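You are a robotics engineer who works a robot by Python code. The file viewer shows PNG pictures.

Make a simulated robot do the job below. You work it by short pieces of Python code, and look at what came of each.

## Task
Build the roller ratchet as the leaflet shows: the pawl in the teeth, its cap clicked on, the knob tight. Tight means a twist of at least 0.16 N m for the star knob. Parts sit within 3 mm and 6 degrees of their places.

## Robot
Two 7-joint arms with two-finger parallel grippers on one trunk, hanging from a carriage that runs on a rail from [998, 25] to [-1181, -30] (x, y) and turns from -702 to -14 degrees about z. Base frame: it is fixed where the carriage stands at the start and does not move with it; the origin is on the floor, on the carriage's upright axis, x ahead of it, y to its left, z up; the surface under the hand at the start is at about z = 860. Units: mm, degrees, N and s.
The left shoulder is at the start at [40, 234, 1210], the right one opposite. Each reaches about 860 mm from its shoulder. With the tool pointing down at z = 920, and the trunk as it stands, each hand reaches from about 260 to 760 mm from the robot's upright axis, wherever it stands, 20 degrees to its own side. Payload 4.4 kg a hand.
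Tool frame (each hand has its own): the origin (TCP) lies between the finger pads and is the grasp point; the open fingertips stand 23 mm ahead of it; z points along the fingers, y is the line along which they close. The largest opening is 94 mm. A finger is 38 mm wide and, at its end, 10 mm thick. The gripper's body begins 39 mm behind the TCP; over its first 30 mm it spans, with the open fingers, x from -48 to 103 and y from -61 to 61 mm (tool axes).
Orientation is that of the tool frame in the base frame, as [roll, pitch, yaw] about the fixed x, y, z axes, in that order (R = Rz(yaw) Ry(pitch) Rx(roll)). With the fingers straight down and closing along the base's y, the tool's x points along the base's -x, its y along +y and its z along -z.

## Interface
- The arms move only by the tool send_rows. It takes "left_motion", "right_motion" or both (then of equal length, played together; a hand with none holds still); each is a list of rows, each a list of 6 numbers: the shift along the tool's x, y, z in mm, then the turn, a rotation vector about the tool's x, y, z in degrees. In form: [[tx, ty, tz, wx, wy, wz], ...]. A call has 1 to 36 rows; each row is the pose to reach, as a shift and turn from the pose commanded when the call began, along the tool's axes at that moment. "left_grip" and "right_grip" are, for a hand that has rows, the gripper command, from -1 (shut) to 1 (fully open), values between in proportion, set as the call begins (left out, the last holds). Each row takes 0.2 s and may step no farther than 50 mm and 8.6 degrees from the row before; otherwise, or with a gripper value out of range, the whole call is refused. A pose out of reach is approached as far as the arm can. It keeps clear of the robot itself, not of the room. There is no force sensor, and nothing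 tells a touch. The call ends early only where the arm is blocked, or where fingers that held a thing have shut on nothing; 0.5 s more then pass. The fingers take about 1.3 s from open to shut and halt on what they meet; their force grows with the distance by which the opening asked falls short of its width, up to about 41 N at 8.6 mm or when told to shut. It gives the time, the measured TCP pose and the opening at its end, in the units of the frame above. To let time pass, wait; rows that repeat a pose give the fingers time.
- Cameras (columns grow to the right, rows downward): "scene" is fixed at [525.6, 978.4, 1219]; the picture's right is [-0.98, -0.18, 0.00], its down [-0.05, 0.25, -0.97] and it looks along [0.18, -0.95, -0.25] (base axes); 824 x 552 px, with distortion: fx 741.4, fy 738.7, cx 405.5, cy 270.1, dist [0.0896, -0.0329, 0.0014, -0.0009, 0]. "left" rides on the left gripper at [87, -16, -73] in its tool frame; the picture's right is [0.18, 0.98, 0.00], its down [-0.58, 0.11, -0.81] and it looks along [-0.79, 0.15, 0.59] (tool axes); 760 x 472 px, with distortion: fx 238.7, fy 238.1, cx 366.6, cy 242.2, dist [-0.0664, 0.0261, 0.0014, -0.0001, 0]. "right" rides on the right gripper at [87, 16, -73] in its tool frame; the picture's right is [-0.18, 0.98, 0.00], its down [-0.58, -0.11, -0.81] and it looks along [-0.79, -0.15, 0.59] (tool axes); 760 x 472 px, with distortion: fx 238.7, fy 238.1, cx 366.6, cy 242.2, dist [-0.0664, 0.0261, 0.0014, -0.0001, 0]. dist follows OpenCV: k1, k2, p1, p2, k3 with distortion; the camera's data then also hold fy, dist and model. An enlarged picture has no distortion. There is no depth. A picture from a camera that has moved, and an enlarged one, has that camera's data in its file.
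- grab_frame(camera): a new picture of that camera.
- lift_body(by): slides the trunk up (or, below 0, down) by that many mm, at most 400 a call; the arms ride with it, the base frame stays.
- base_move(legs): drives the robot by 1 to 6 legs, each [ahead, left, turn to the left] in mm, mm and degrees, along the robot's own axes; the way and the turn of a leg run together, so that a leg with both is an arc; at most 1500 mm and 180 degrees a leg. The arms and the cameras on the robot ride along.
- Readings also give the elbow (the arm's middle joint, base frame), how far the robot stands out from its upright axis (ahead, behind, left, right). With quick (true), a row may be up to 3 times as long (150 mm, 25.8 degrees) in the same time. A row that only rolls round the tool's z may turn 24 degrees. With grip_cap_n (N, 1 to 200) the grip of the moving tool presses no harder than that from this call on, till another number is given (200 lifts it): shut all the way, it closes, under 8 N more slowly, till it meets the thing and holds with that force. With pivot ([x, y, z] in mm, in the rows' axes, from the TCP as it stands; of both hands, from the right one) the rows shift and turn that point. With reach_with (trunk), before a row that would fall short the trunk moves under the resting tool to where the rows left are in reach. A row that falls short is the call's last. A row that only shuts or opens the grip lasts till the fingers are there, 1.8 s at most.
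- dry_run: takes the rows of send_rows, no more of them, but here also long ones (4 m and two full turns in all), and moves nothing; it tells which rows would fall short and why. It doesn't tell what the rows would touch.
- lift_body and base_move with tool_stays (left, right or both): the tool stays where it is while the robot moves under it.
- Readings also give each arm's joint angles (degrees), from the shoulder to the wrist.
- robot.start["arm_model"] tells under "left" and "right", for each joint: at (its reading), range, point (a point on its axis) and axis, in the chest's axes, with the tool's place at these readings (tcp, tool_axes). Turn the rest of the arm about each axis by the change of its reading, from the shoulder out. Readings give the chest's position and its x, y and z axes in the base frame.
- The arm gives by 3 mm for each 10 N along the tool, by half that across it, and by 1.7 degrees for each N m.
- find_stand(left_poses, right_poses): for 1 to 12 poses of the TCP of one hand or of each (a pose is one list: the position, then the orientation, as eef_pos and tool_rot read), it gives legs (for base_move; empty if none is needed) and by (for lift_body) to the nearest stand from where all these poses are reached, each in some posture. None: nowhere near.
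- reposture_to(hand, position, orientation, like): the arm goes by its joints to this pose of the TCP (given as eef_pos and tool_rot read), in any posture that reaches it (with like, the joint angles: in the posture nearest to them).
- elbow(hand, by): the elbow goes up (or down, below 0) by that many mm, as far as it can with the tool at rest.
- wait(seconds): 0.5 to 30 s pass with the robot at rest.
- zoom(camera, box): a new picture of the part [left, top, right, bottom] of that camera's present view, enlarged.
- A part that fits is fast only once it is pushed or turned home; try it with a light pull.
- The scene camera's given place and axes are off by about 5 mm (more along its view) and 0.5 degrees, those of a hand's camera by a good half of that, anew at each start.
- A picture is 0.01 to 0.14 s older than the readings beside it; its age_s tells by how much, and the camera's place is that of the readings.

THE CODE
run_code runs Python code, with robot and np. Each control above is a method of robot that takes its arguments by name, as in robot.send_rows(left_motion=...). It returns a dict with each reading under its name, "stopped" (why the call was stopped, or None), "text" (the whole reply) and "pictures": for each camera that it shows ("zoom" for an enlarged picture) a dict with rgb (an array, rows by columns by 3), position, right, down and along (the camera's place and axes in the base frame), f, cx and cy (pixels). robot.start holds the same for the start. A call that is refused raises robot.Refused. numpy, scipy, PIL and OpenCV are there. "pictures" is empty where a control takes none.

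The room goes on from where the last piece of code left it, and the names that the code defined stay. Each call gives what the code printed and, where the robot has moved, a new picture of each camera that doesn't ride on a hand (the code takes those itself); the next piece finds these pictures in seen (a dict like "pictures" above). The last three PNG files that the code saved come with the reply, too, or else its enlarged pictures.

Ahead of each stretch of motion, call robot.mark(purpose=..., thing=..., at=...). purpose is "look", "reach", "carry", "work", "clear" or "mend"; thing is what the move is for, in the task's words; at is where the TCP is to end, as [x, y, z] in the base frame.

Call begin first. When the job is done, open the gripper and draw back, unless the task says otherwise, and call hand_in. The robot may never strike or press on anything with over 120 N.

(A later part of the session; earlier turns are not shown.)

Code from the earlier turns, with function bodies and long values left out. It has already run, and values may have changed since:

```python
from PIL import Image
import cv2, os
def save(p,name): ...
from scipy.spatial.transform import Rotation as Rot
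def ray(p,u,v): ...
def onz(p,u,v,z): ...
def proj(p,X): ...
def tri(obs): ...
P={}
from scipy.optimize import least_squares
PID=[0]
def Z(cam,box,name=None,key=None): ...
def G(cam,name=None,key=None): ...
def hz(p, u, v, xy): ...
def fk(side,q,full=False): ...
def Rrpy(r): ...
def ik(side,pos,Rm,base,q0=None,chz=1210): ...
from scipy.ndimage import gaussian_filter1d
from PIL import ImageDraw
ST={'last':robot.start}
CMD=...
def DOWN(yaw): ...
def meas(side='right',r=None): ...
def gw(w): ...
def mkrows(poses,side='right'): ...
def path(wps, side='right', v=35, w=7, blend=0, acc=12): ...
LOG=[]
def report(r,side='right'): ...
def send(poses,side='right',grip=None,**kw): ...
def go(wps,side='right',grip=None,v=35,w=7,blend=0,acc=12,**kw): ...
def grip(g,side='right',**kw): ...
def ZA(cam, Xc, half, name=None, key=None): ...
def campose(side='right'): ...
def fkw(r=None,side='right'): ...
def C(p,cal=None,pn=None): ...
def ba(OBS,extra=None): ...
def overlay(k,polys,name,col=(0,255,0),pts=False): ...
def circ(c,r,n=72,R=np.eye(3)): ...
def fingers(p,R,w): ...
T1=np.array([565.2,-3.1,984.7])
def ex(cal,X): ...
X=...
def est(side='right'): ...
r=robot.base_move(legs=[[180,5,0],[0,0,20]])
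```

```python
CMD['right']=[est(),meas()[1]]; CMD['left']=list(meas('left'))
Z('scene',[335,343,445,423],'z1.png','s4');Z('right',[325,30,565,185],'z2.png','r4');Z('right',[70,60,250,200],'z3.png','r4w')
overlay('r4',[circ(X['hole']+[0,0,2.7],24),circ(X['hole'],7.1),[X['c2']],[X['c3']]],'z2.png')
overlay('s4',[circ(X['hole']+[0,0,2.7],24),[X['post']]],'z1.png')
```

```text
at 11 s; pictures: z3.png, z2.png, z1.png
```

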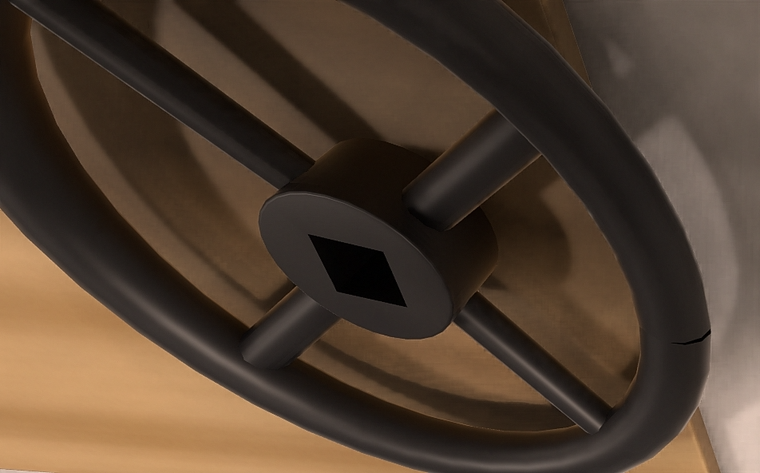

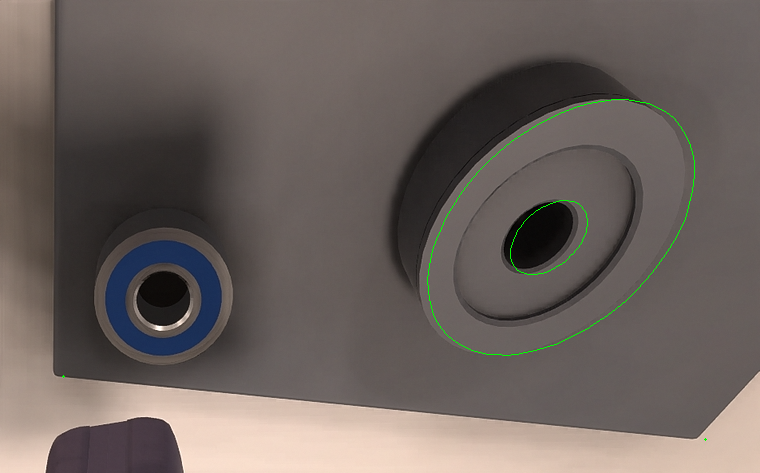

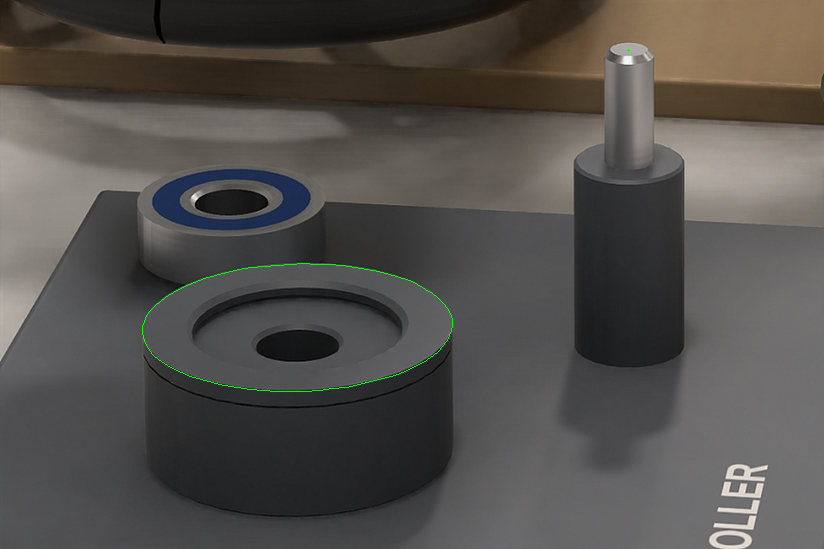

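```python
from scipy.ndimage import map_coordinates
def edges(k,Q,search=8,pol=0,minc=2.0):
    # find the strongest edge across each projected point of the polyline Q
    p=C(k); uv=proj(p,Q); t=np.gradient(uv,axis=0); t/=np.linalg.norm(t,axis=1)[:,None]; n=np.c_[t[:,1],-t[:,0]]
    im=cv2.GaussianBlur(p['rgb'].astype(np.float32),(0,0),1.0); s=np.arange(-search,search+.01,.25); out=[]
    H,W=im.shape[:2]
    for q,ni,ti in zip(uv,n,t):
        if not(search<q[0]<W-search and search<q[1]<H-search): continue
        pr=0
        for o in(-2,-1,0,1,2):
            xy=q+o*ti+s[:,None]*ni
            pr=pr+np.stack([map_coordinates(im[:,:,c],[xy[:,1],xy[:,0]],order=1) for c in range(3)],1)/5
        g=np.gradient(gaussian_filter1d(pr,2,axis=0),.25,axis=0); m=np.linalg.norm(g,axis=1)
        i=m.argmax()
        if 1<i<len(s)-2 and m[i]>minc: out.append(q+s[i]*ni)
    return np.array(out)
def arc(c,r,a0=0,a1=360,n=90):
    a=np.radians(np.linspace(a0,a1,n)); return np.array(c,float)+r*np.c_[np.cos(a),np.sin(a),0*a]
def fitc(k,c,r,a0=0,a1=360,search=10,fixr=False,show=None):
    c=np.array(c,float); p=C(k)
    for sr in(search,max(3,search/2),3):
        e=edges(k,arc(c,r,a0,a1),sr); W=np.array([onz(p,u,v,c[2]) for u,v in e])[:,:2]
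        s=least_squares(lambda x:np.linalg.norm(W-x[:2],axis=1)-(r if fixr else x[2]),[c[0],c[1],r],loss='cauchy',f_scale=0.15)
        c[:2]=s.x[:2]; r=r if fixr else s.x[2]
    if show:
        im=Image.fromarray(p['rgb'].astype(np.uint8)); d=ImageDraw.Draw(im)
        d.line([tuple(x) for x in proj(p,arc(c,r))],fill=(0,255,0))
        for u,v in e: d.ellipse([u-1,v-1,u+1,v+1],fill=(255,0,0))
        im.save(show)
    print(k,'c',c,'r %.2f n %d med %.2f'%(r,len(e),np.median(abs(s.fun))),'px',proj(p,c)[0])
    return c,r,proj(p,c)[0]
b=tri([(C('s4'),231,198),(C('r4'),163.5,299)]);print(b)
a1=fitc('r4',[*b[0][:2],882.3],13.5); a2=fitc('s4',[*b[0][:2],882.3],13.5)
h0=onz(C('r4'),547,237,893.2);a3=fitc('r4',h0,24); a4=fitc('s4',X['hole']+[0,0,2.7],24,search=4); a5=fitc('r4',onz(C('r4'),540,237,890.5),7.1,search=4)
fitc('l_h',X['hole']+[0,0,2.7],24,search=4);fitc('r_h',X['hole']+[0,0,2.7],24,search=4)
fitc('r2',X['bear'],13.5);fitc('r3',X['bear'],13.5,search=14);fitc('r1a',X['bear'],13.5,search=4);fitc('s_be',X['bear'],13.5,search=3)
```

```text
(array([714.46, 188.1 , 881.76]), [0.33, 0.33])
r4 c [714.41 187.99 882.3 ] r 13.45 n 90 med 0.00 px [162.93 301.51]
s4 c [714.48 189.32 882.3 ] r 13.46 n 90 med 0.00 px [230.95 198.71]
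r4 c [686.89 261.16 893.2 ] r 23.98 n 89 med 0.01 px [543.57 244.53]
s4 c [686.99 262.54 893.25] r 23.96 n 90 med 0.00 px [296.89 324.19]
r4 c [686.87 261.1  890.5 ] r 7.05 n 90 med 0.06 px [538.8  238.19]
l_h c [687.08 263.01 893.25] r 24.01 n 90 med 0.00 px [454.13 351.06]
r_h c [687.04 263.36 893.25] r 24.03 n 75 med 0.00 px [413.58 317.42]
r2 c [566.76   0.42 878.42] r 13.51 n 90 med 0.00 px [385.66 239.17]
r3 c [566.39  -0.91 878.42] r 13.49 n 90 med 0.00 px [375.45 236.31]
r1a c [567.35  -0.36 878.42] r 13.48 n 90 med 0.00 px [189.95 180.43]
s_be c [567.43  -0.37 878.42] r 13.43 n 90 med 0.00 px [580.29 261.59]
at 11 s; pictures: none, as the robot has not moved
```

```python
def Mof(p): return np.array([p['right'],p['down'],p['along']]).T
# nominal mount rotation from several poses
Ms=[Rrpy(robot.start['right_tool_rot']).T@Mof(P['r_h'])]+[meas('right',[l for l in LOG if l[0]==P[k]['pid']][0][4])[1].T@Mof(P[k]) for k in('r1','r2','r3')]+[meas()[1].T@Mof(P['r4'])]
print([np.degrees(Rot.from_matrix(m@Ms[0].T).as_rotvec()) for m in Ms])
MNOM=Rot.from_matrix(np.array(Ms)).mean().as_matrix()
TCAM=DOWN(180).T@(C('r1')['position']-T1)
def tcp(k):
    p=P[k] if isinstance(k,str) else k
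    R=Rot.from_matrix(Mof(p)@MNOM.T).as_matrix(); return C(p)['position']-R@TCAM,R
def intool(k,Q):
    p,R=tcp(k); return R.T@(np.array(Q)-p)
print(TCAM,tcp('r3')[0],intool('r3',[566.39,-0.91,878.35]),tcp('r4')[0])
TCAM[1]-=intool('r3',[566.39,-0.91,878.35])[1]
def c3(k,c,r,**kw):
    # 3D centre of a level circle of known radius
    c,rr,_=fitc(k,c,r,**kw); o=C(k)['position']; return o+(c-o)*r/rr
b=c3('r4',[714.4,188,882],13.5); print(b,c3('r4',[686.9,261.2,893.2],24))
def rel(k,target):
    return CMD['right'][0]+np.array(target)-tcp(k)[0]
t=rel('r4',b+[0,0,15.5]); print(t,tcp('r4')[0])
robot.mark(purpose='mend',thing='bearing',at=[float(v) for v in t])
r=go([(t+[0,0,25],None),(t,None)],grip=gw(48),v=13,blend=6)
ZA('right',b,40,'z1.png','r5')
b=c3('r5',b,13.5,search=20,show='z1.png'); print(intool('r5',b),tcp('r5')[0])
```

```text
[array([-0.,  0., -0.]), array([-0.01, -0.08,  0.02]), array([ 0.02, -0.08, -0.03]), array([ 0.09, -0.11, -0.06]), array([ 0.03, -0.27, -0.16])]
[ 83.99  17.84 -69.1 ] [565.42  -1.06 895.88] [-0.94  0.17 17.54] [719.37 181.9  969.66]
r4 c [714.57 188.02 882.  ] r 13.47 n 90 med 0.00 px [162.91 301.5 ]
r4 c [686.89 261.16 893.2 ] r 23.98 n 89 med 0.01 px [543.58 244.54]
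[714.72 188.05 881.7 ] [686.94 261.24 893.08]
[714.78 189.18 897.09] [719.32 182.06 969.66]
t 12.6 stop None pos [714.2 189.9 897.9] rot [-180.0, 0.0, -161.7] w 48.1 | cmd [714.78 189.18 897.09] err [-0.58  0.72  0.81] [0. 0. 0.] q [76.0, 10.4, -93.2, 74.0, -101.7, 80.8, -114.9]
r5 c [714.37 189.73 881.7 ] r 13.50 n 90 med 0.00 px [396.01 237.64]
[ 0.11 -0.52 15.06] [714.33 190.26 896.73]
at 13 s; pictures: scene, z1.png
```

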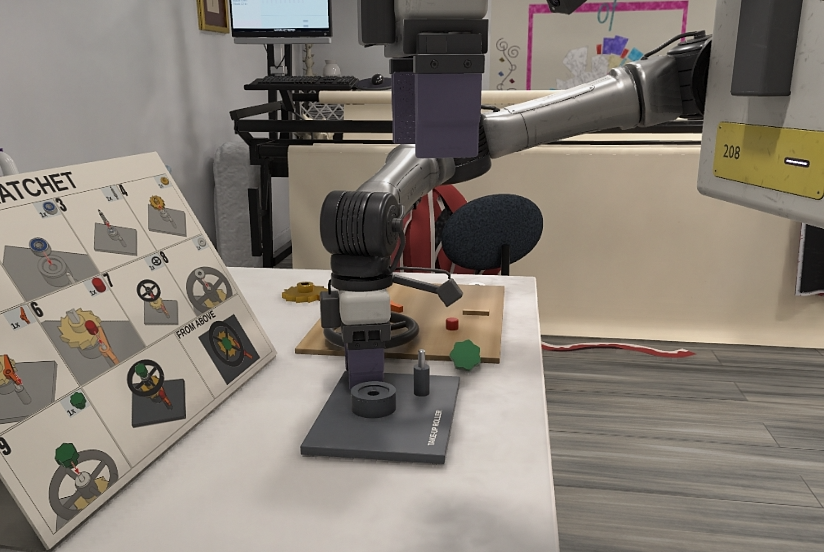

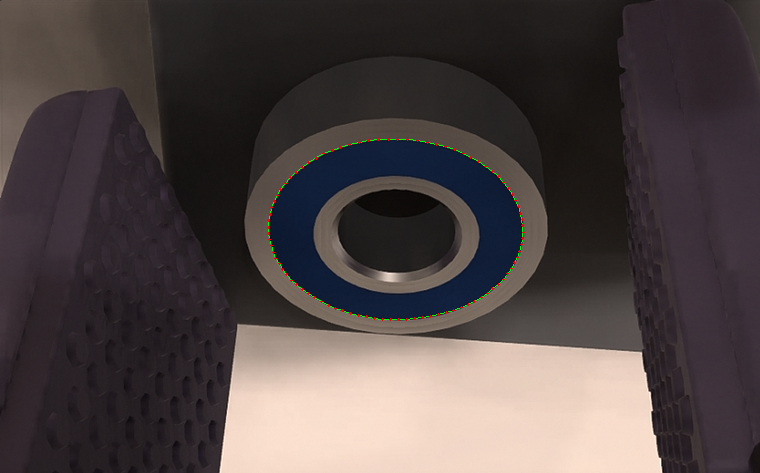

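```python
def fit5(k,c,r,search=10,a0=0,a1=360,n0=(0,0)):
    # centre and tilt of a circle of known radius
    p=C(k); x=np.r_[c,n0]
    def RR(x): return Rot.from_rotvec(np.radians([x[3],x[4],0])).as_matrix()
    for sr in(search,max(3,search/2),3):
        e=edges(k,x[:3]+arc([0,0,0],r,a0,a1)@RR(x).T,sr); rs=[ray(p,u,v) for u,v in e]; o=rs[0][0]; D=np.array([d for _,d in rs])
        def f(x):
            n=RR(x)[:,2]; W=o+D*((x[:3]-o)@n/(D@n))[:,None]; return np.linalg.norm(W-x[:3],axis=1)-r
        s=least_squares(f,x,loss='cauchy',f_scale=0.1); x=s.x
    print(k,'fit5',x,'med %.3f'%np.median(abs(s.fun)),'intool',intool(k,x[:3]) if P[k]['cam']=='right' else '')
    return x
r=grip(-1,grip_cap_n=15)
ZA('right',b,35,None,'r6'); x=fit5('r6',b,13.5,20); bt=intool('r6',x[:3])
H=np.array([687.0,262.8,893.2])
t=rel('r6',H+[0,0,15+10+5])
robot.mark(purpose='carry',thing='bearing',at=[687.0,262.8,916])
p0=CMD['right'][0]
r=go([([p0[0],p0[1],t[2]+6],None),(t+[0,0,5],None),(t,None)],v=20,blend=5)
ZA('right',H+[0,0,10],42,'z1.png','r7');p,R=tcp('r7'); x=fit5('r7',p+R@bt,13.5,20)
ZA('scene',H+[0,0,10],50,'z2.png','s7')
```

```text
t 14.7 stop None pos [714.1 189.8 897.8] rot [-180.0, 0.0, -161.7] w 31.1 | cmd [714.78 189.18 897.09] err [-0.68  0.62  0.71] [0. 0. 0.] q [76.0, 10.4, -93.2, 74.1, -101.7, 80.8, -114.9]
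r6 fit5 [714.32 190.08 881.56  -0.04  -0.01] med 0.005 intool [ 0.04 -0.06 15.07]
t 16.6 stop None pos [686.2 263.2 924.7] rot [-180.0, 0.0, -161.7] w 31.1 | cmd [687.45 261.83 923.66] err [-1.25  1.37  1.04] [0. 0. 0.] q [78.1, -0.6, -92.2, 65.1, -99.9, 83.2, -113.4]
r7 fit5 [686.58 262.82 910.28   0.06  -0.11] med 0.005 intool [ 0.08 -0.01 14.98]
at 17 s; pictures: scene, z1.png, z2.png
```

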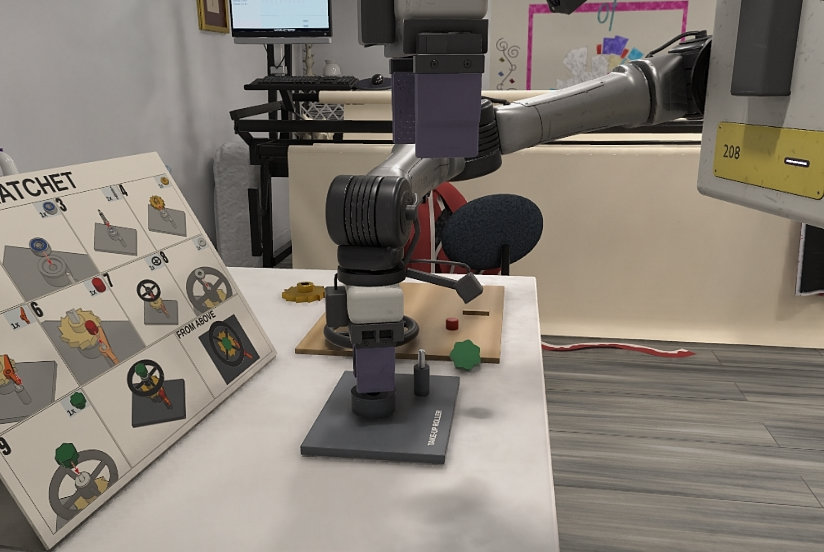

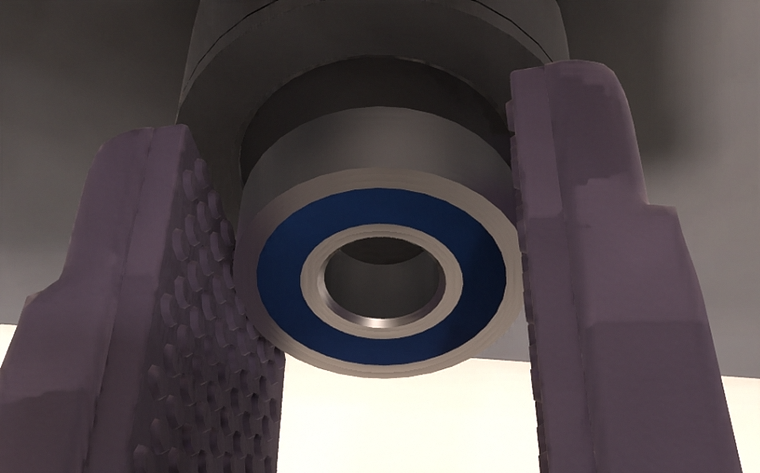

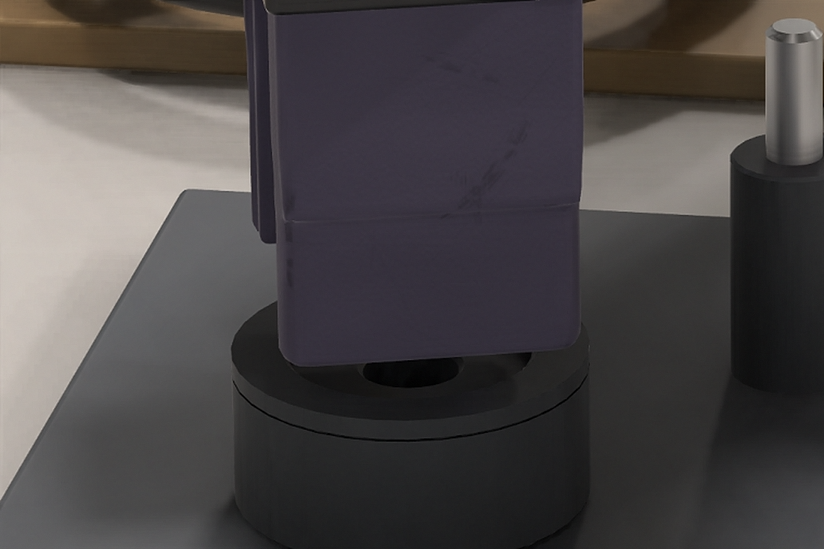

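```python
G('right','z3.png','r7g')
Z('right',[300,30,520,170],'z2.png','r7b')
def locate(items,search=10,show=None,d0=(0,0,0),zs=None):
    # common shift of known level arcs: items (key, centre, r, a0, a1)
    d=np.array(d0,float)
    for sr in(search,max(3,search/2),3):
        E=[(k,np.array(c,float),r,edges(k,arc(np.array(c)+d,r,a0,a1,40),sr,minc=1.0)) for k,c,r,a0,a1 in items]
        E=[e for e in E if len(e[3])]
        RS=[(C(k)['position'],np.array([ray(C(k),u,v)[1] for u,v in e])) for k,c,r,e in E]
        def f(d):
            out=[]
            for (k,c,r,e),(o,D) in zip(E,RS):
                W=o+D*((c[2]+d[2]-o[2])/D[:,2])[:,None]; out+=list(np.linalg.norm(W-c-d,axis=1)-r)
            return np.array(out+([(d[2]-d0[2])*zs]*20 if zs else []))
        s=least_squares(f,d,loss='soft_l1',f_scale=0.05); d=s.x
    if show:
        for kk,name in show.items():
            p=C(kk); im=Image.fromarray(np.clip(p['rgb']*1.6,0,255).astype(np.uint8)); dr=ImageDraw.Draw(im)
            for k,c,r,e in E:
                if k!=kk: continue
                dr.line([tuple(x) for x in proj(p,arc(c+d,r))],fill=(0,255,0))
                for u,v in e: dr.ellipse([u-1,v-1,u+1,v+1],fill=(255,0,0))
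            im.save(name)
    print('locate',d,'med %.3f'%np.median(abs(s.fun)),[len(e[3]) for e in E])
    return d
d=locate([('r7b',H,24,125,270)],search=5)
d=locate([('r7b',H,24,125,270),('r7b',[H[0],H[1],872.2],24,140,255)],search=5,show={'r7b':'z2.png'})
```

```text
locate [-0.07 -0.52  0.17] med 0.034 [24]
locate [ 0.32 -0.53 -0.48] med 0.043 [24, 36]
at 17 s; pictures: z3.png, z2.png
```

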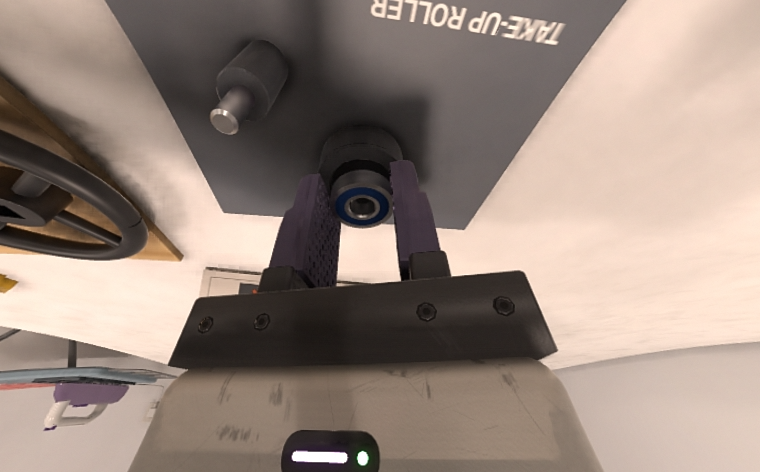

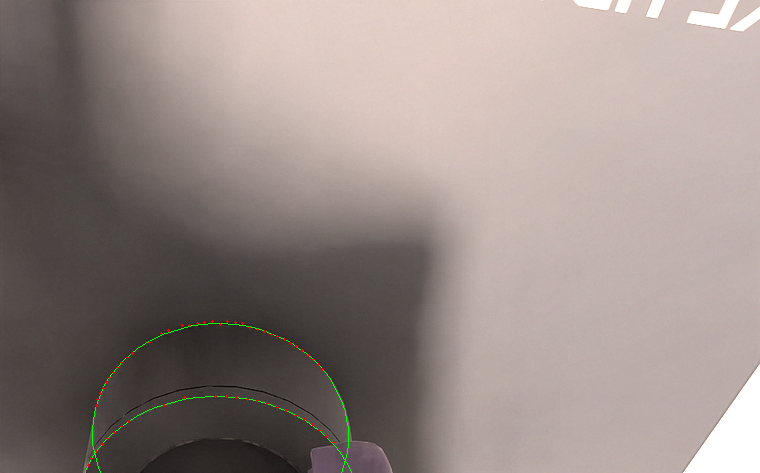

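```python
p0=CMD['right'][0].copy()
r=go([(p0+[0.5,-0.5,-4],None),(p0+[0.5,-0.5,-11],None)],v=3)
ZA('right',H+[0,0,0],42,'z1.png','r8');p,R=tcp('r8'); x=fit5('r8',p+R@bt,13.5,20)
d=locate([('r8',H,24,125,270)],search=8,show={'r8':'z1.png'}); print(x[:3]-H-d)
ZA('scene',H+[0,0,10],50,'z2.png','s8')
```

```text
t 18.0 stop None pos [687.5 262.2 916.1] rot [-180.0, 0.0, -161.5] w 31.1 | cmd [687.95 261.33 912.66] err [-0.45  0.87  3.44] [ 0.  -0.   0.2] q [77.4, -0.7, -92.6, 64.5, -100.4, 82.4, -113.8]
r8 fit5 [687.   262.03 901.64  -0.    -0.04] med 0.004 intool [-0.   -0.07 15.04]
locate [ 1.03 -0.53 -1.93] med 0.058 [29]
[-1.03 -0.25 10.37]
at 18 s; pictures: scene, z1.png, z2.png
```

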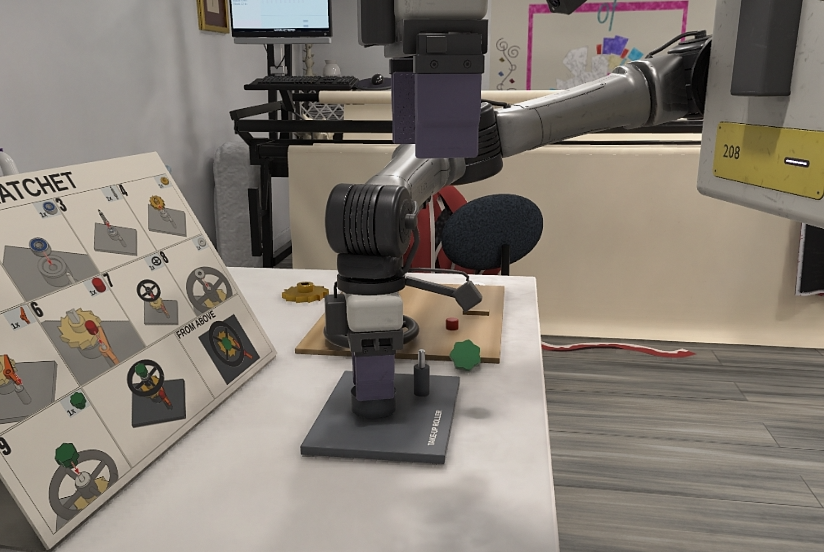

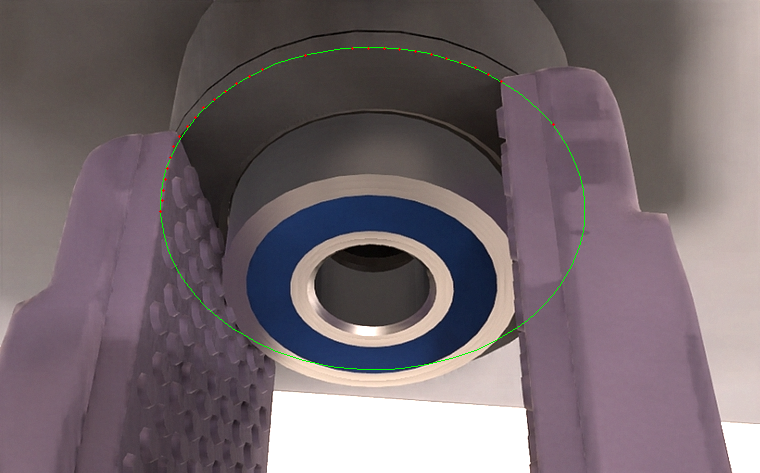

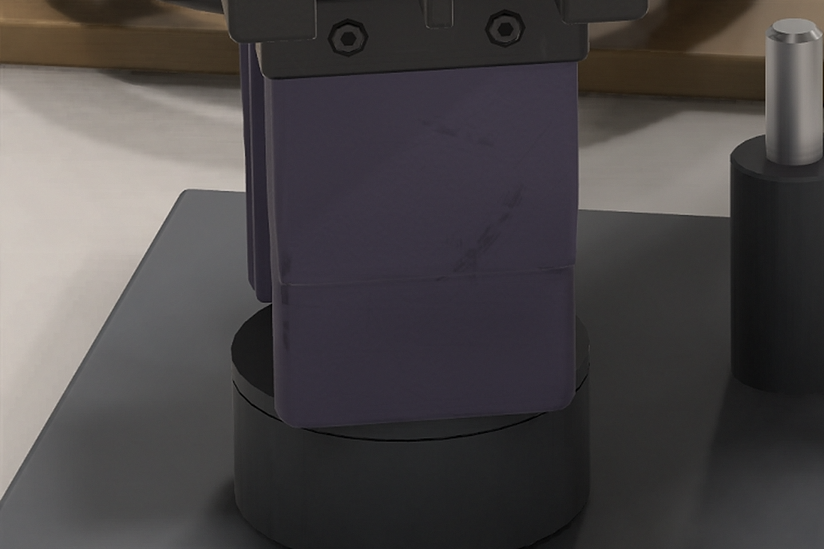

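```python
robot.mark(purpose='work',thing='bearing',at=[687.0,262.8,923])
p0=CMD['right'][0].copy(); R0=CMD['right'][1]
r=send([(p0+[0,0,1],R0),(p0+[0,0,2],R0),(p0+[0,0,2.3],R0),(p0+[0,0,2.6],R0),(p0+[0,0,6],R0),(p0+[0,0,12],R0),(p0+[0,0,16],R0)],grip=gw(40))
ZA('right',H+[0,0,0],42,'z1.png','r9'); x=fit5('r9',H+[0,0,7.5],13.5,12)
d=locate([('r9',H,24,115,280)],search=8,show={'r9':'z1.png'}); print(x[:3]-H-d)
ZA('scene',H+[0,0,10],50,'z2.png','s9')
```

```text
t 20.1 stop None pos [686.2 262.  929. ] rot [180.0, 0.0, -161.6] w 39.8 | cmd [687.95 261.33 928.66] err [-1.75  0.67  0.34] [0.  0.  0.1] q [78.4, -0.4, -92.1, 65.4, -99.7, 83.4, -113.3]
r9 fit5 [688.48 261.97 900.32  -0.    -0.07] med 0.004 intool [-0.3  -0.12 28.34]
locate [-0.8  -0.62  0.2 ] med 0.058 [36]
[ 2.28 -0.21  6.92]
at 20 s; pictures: scene, z1.png, z2.png
```

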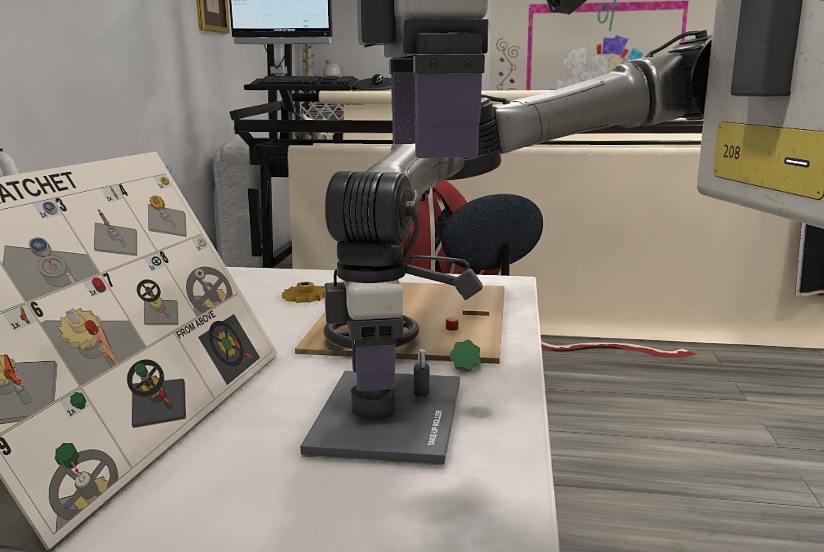

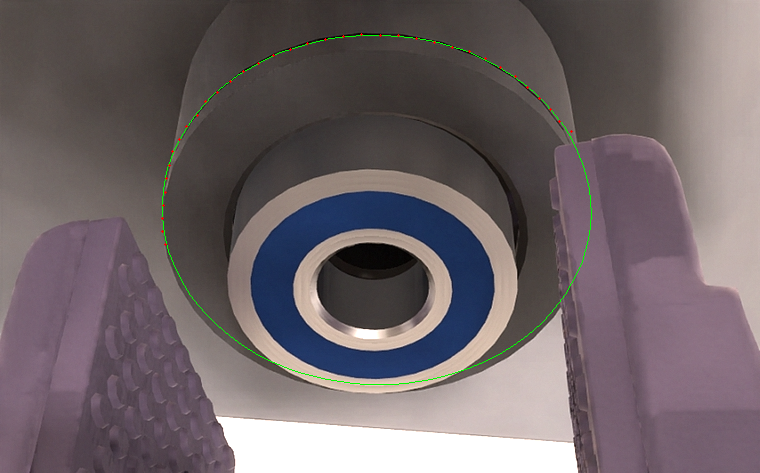

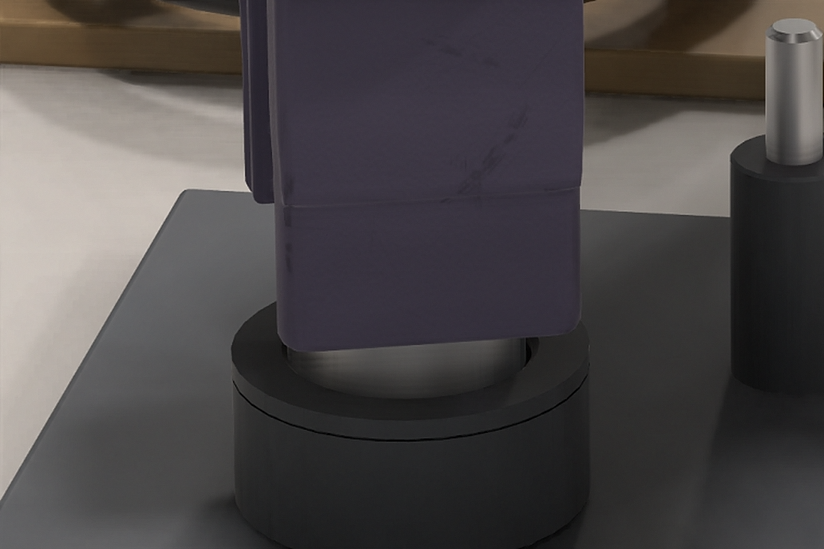

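```python
p0=CMD['right'][0].copy()
r=send([(p0+[0,0,-z],R0) for z in(0.5,1,1.5,3,5.5,8,10.5,13,14)],grip=gw(14))
ZA('right',H+[0,0,0],42,'z1.png','r10'); print(tcp('r10')[0])
z=Z('scene',[185,305,275,395],None,'s_above')
# plate in leaflet: width 190 (left-right), height 140; post lower right
src=np.float32([(220,195),(434,55),(592,322),(395,485)]); sc=4
dst=np.float32([(0,0),(190,0),(190,140),(0,140)])*sc+40
Hm=cv2.getPerspectiveTransform(src,dst)
Image.fromarray(cv2.warpPerspective(z['rgb'].astype(np.uint8),Hm,(840,640),flags=cv2.INTER_CUBIC)).save('z2.png')
print(np.degrees(np.arctan2(*(X['c3']-X['c2'])[[1,0]])),np.degrees(np.arctan2(*(X['c2']-X['c1'])[[1,0]])))
ZA('scene',X['shaft']-[0,0,35],70,'z3.png','s_sh2')
```

```text
t 23.9 stop None pos [687.5 261.  922. ] rot [180.0, 0.0, -161.6] w 13.5 | cmd [687.95 261.33 914.66] err [-0.45 -0.33  7.34] [0.  0.  0.1] q [78.0, -0.5, -92.4, 65.1, -100.0, 82.9, -113.5]
[688.36 260.67 923.26]
91.44868626870795 1.7223602813135286
at 24 s; pictures: scene, z1.png, z2.png, z3.png
```

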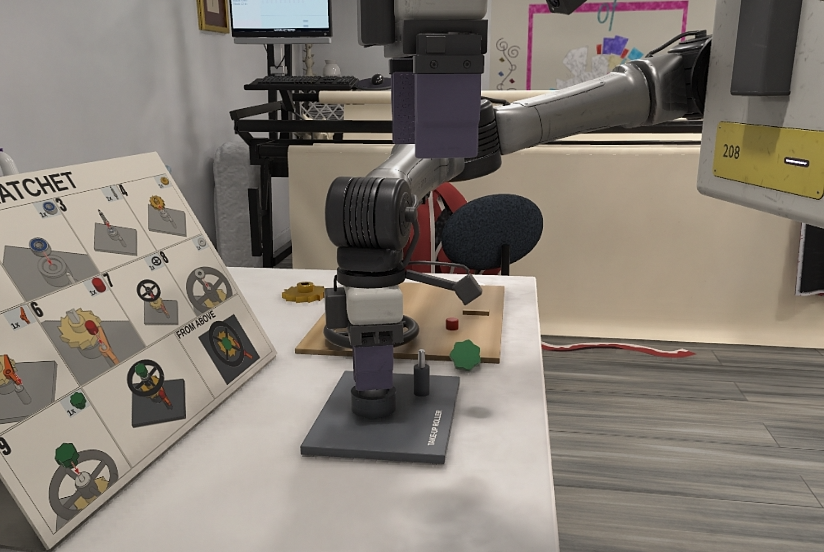

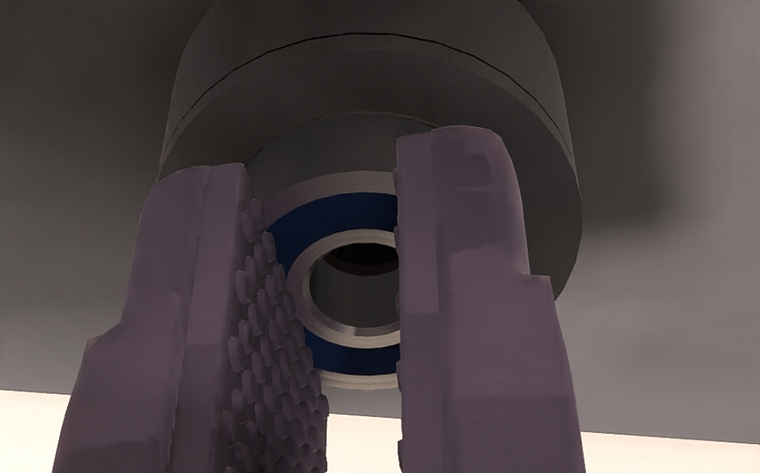

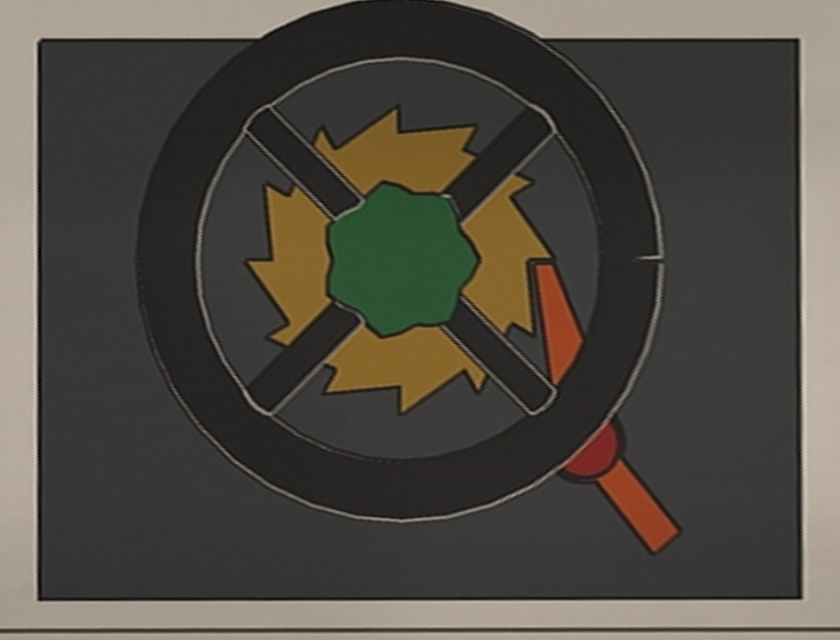

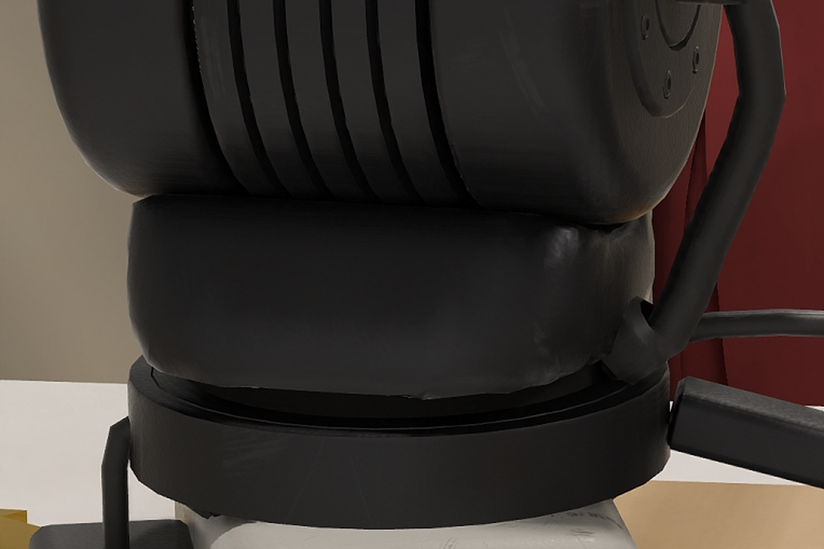

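```python
p0=CMD['right'][0].copy()
S=np.array([788.8,-205.6,958.5])
robot.mark(purpose='reach',thing='shaft',at=[788.8,-205.6,936])
r=go([(p0+[0,0,65],None),([780,-170,1010],DOWN(182.5)),([S[0],S[1],1000],None)],grip=gw(34),v=42,blend=14)
G('right','z3.png')
ZA('right',S-[0,0,30],50,'z1.png','r11');ZA('scene',H+[0,0,10],50,'z2.png','s11')
x=fit5('s11',H+[0,0,7],13.5,4)
```

```text
t 27.6 stop None pos [ 788.3 -206.4 1002.5] rot [-179.9, 0.1, -177.3] w 33.7 | cmd [ 788.8 -205.6 1000. ] err [-0.5 -0.8  2.5] [-0.1 -0.1  0.2] q [81.3, 64.2, -85.9, 100.1, -94.5, 87.0, -128.3]
s11 fit5 [688.56 258.8  898.65  -0.05  -0.02] med 0.001 intool
at 28 s; pictures: scene, z3.png, z1.png, z2.png
```

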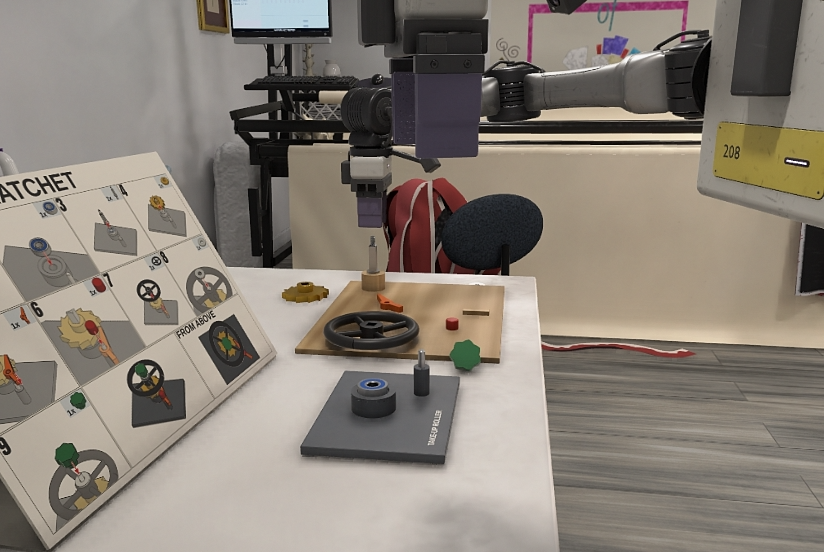

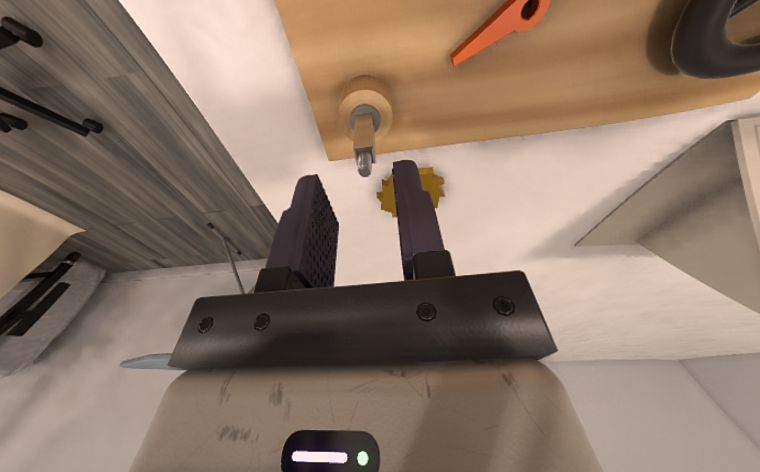

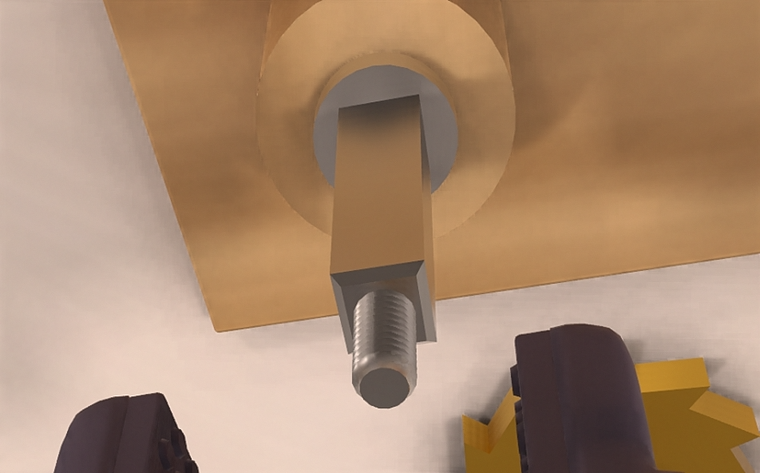

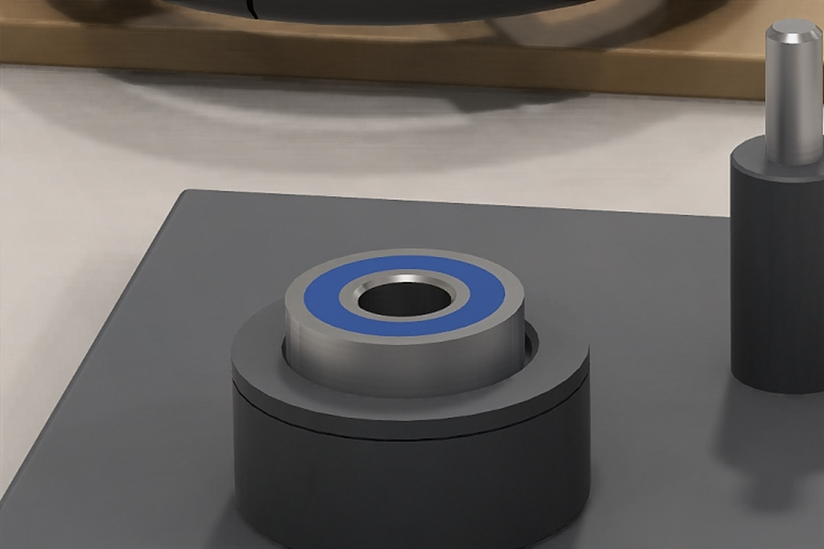

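```python
fitc('s11',H+[0,0,7],13.5,search=6)
p=C('r11')
c0=onz(p,386,136,899.6); print(c0)
c1=c3('r11',c0,11,a0=50,a1=310,search=6)
c2=c3('r11',c0-[0,0,3],20,a0=40,a1=320,search=6); print(c1,c2)
for z,pts in[(c1[2],[(339,108),(419,95)]),(942,[(330,274),(424,260),(437,342)])]:
    Q=np.array([onz(p,u,v,z) for u,v in pts]);D=np.diff(Q,axis=0);print(Q,np.linalg.norm(D,axis=1),np.degrees(np.arctan2(D[:,1],D[:,0])))
print(hz(p,385,388,c1[:2]),tcp('r11')[0],tri([(p,385,388),(C('s_sh'),573,46)]))
```

```text
s11 c [687.77 262.29 900.2 ] r 13.45 n 90 med 0.00 px [404.01 294.76]
[ 788.69 -205.    899.6 ]
r11 c [ 789.47 -205.25  899.6 ] r 11.10 n 88 med 0.00 px [385.08 141.26]
r11 c [ 788.95 -205.18  896.6 ] r 20.02 n 69 med 0.01 px [385.18 128.04]
[ 788.73 -205.14  901.08] [ 788.86 -205.16  896.77]
[[ 782.92 -211.23  901.08]
 [ 782.7  -199.24  901.08]] [11.99] [91.05]
[[ 784.09 -211.43  942.  ]
 [ 783.8  -199.32  942.  ]
 [ 796.03 -198.95  942.  ]] [12.11 12.24] [91.38  1.71]
(np.float64(960.03), 0.21) [ 789.43 -206.31 1001.7 ] (array([ 789.  , -205.04,  959.03]), [0.42, 0.42])
at 28 s; pictures: none, as the robot has not moved
```

```python
t=rel('r11',[788.9,-205.15,936])
r=go([(t,DOWN(181.3))],v=22,grip=gw(26))
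ZA('right',S-[0,0,45],40,None,'r12')
c2=c3('r12',[788.9,-205.15,896.7],20,a0=120,a1=240,search=14); print(intool('r12',c2))
r=grip(-1,grip_cap_n=25)
ZA('right',S-[0,0,35],55,'z1.png','r13');print(tcp('r13')[0])
```

```text
t 29.0 stop None pos [ 791.3 -205.3  934.4] rot [-179.9, 0.0, -178.7] w 27.3 | cmd [ 788.27 -204.44  934.3 ] err [ 3.03 -0.86  0.1 ] [-0.1 -0.  -0. ] q [75.8, 62.6, -89.1, 97.5, -98.2, 79.3, -127.2]
r12 c [ 789.08 -205.06  896.7 ] r 20.05 n 46 med 0.02 px [386.14 140.37]
[ 0.87  0.51 38.74]
t 30.3 stop None pos [ 791.3 -205.3  934.4] rot [-179.9, 0.0, -178.7] w 11.4 | cmd [ 788.27 -204.44  934.3 ] err [ 3.03 -0.86  0.1 ] [-0.1 -0.  -0. ] q [75.7, 62.6, -89.0, 97.5, -98.2, 79.3, -127.2]
[ 789.66 -205.38  935.7 ]
at 30 s; pictures: scene, z1.png
```

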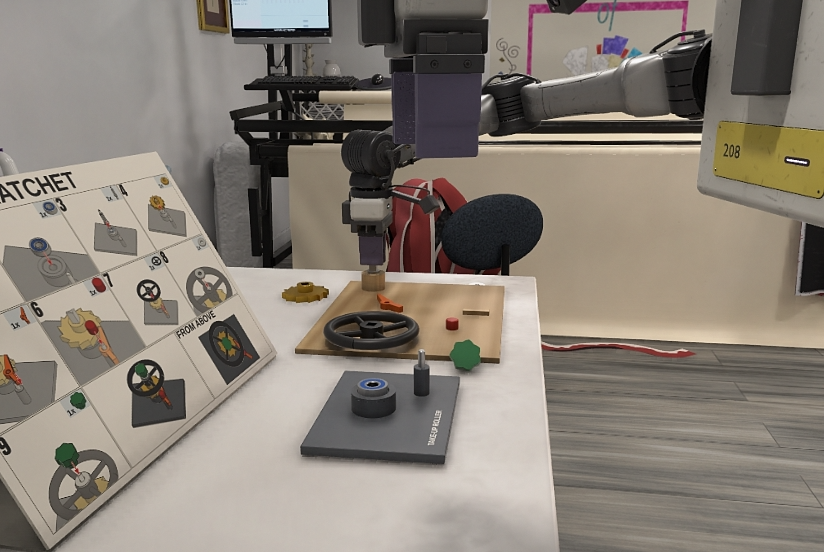

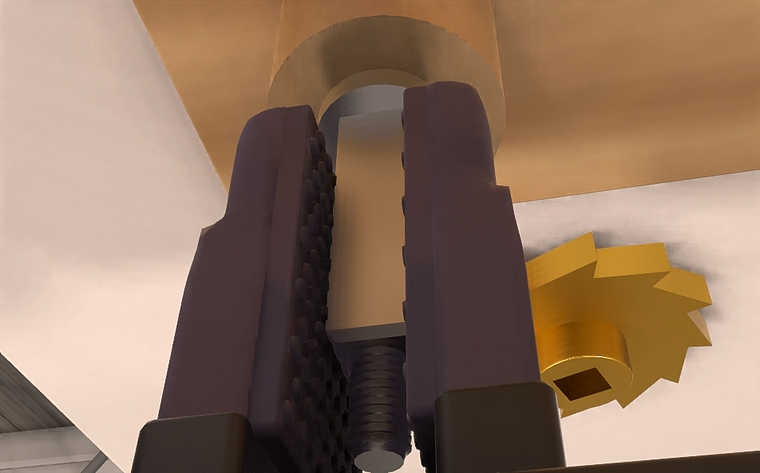

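```python
ZA('right',X['rat'],60,None,'r13r')
p0=CMD['right'][0].copy()
B=np.array([687.7,262.4,900.3])
robot.mark(purpose='carry',thing='shaft',at=[688.4,262.4,939])
t=np.array([688.0,262.0,976])
r=go([(p0+[0,0,35],None,12),(p0+[0,0,68],None),([t[0],t[1],1002],None),(t,None)],v=42,blend=10)
ZA('right',B+[0,0,25],45,'z1.png','r14');ZA('scene',B+[0,0,22],55,'z2.png','s14');print(tcp('r14')[0])
```

```text
t 34.5 stop None pos [686.5 262.9 975.5] rot [-179.9, 0.0, -178.7] w 11.4 | cmd [688. 262. 976.] err [-1.5  0.9 -0.5] [-0.1 -0.  -0. ] q [81.8, 0.2, -89.1, 67.8, -98.0, 87.7, -95.1]
[686.69 263.13 976.98]
at 35 s; pictures: scene, z1.png, z2.png
```

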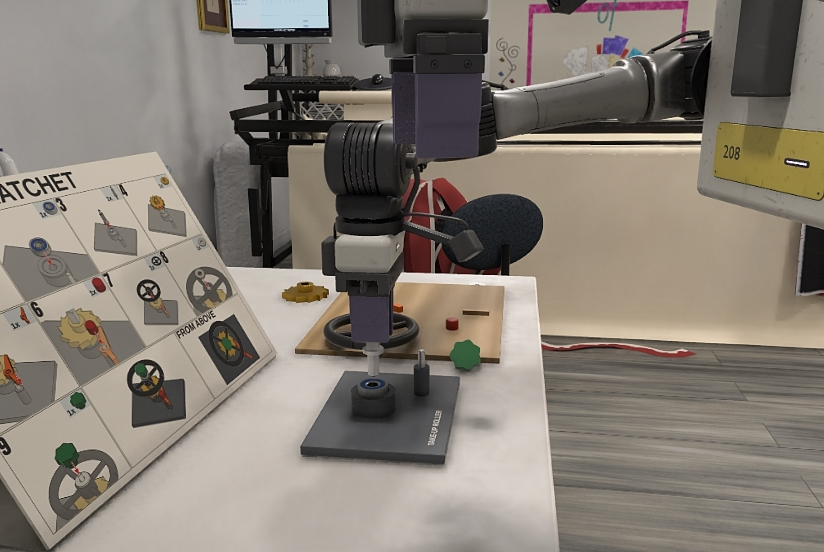

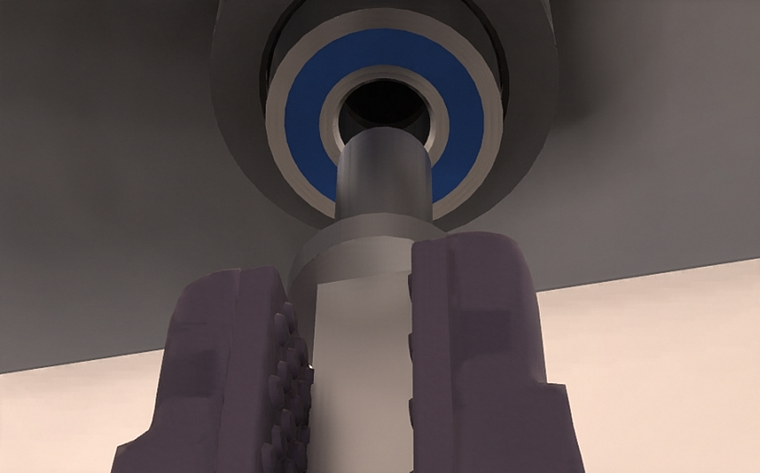

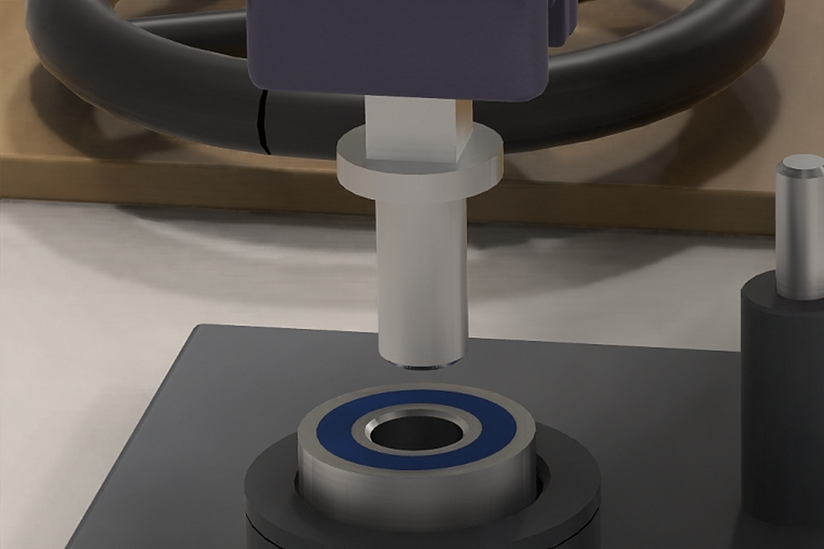

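```python
b=c3('r14',B,13.5,a0=50,a1=310,search=12); bs=fitc('s14',B,13.5,search=5)[0]
print('bearing in hand cam',b,intool('r14',b))
s_=C('s14');p=C('r14')
print([hz(s_,u,v,bs[:2]) for u,v in[(379.5,346),(467.5,346),(375.5,205),(466.5,205),(336.5,148),(503.5,148)]])
print([hz(p,u,v,b[:2]) for u,v in[(337,170),(431,170),(335,215),(432.5,215)]])
print(ray(s_,420,346)[1],ray(p,384,170)[1])
```

```text
r14 c [687.88 262.46 900.3 ] r 13.57 n 90 med 0.00 px [383.88 127.72]
s14 c [687.72 262.47 900.3 ] r 13.45 n 90 med 0.00 px [416.16 428.83]
bearing in hand cam [687.42 262.55 901.08] [-0.44 -0.32 75.9 ]
[(np.float64(912.38), 4.69), (np.float64(912.08), -7.06), (np.float64(932.49), 4.85), (np.float64(932.2), -7.23), (np.float64(940.7), 9.86), (np.float64(940.19), -12.25)]
[(np.float64(911.87), -5.98), (np.float64(911.34), 6.24), (np.float64(921.5), -5.9), (np.float64(921.03), 6.3)]
[ 0.2  -0.9  -0.38] [ 0.53 -0.1  -0.84]
at 35 s; pictures: none, as the robot has not moved
```

```python
p0=CMD['right'][0].copy()
r=go([(p0+[1.0,-0.3,-7],None),(p0+[0.9,-0.3,-26],None),(p0+[0.7,-0.3,-40],None)],v=4)
ZA('right',B+[0,0,10],45,'z1.png','r15');ZA('scene',B+[0,0,22],55,'z2.png','s15');print(tcp('r15')[0])
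```

```text
t 37.1 stop None pos [687.8 262.7 939.2] rot [179.8, -0.1, -178.8] w 11.4 | cmd [688.7 261.7 936. ] err [-0.9  1.   3.2] [ 0.2  0.1 -0.1] q [78.8, 0.0, -90.8, 66.1, -99.7, 84.6, -96.2]
[686.49 261.73 939.21]
at 37 s; pictures: scene, z1.png, z2.png
```

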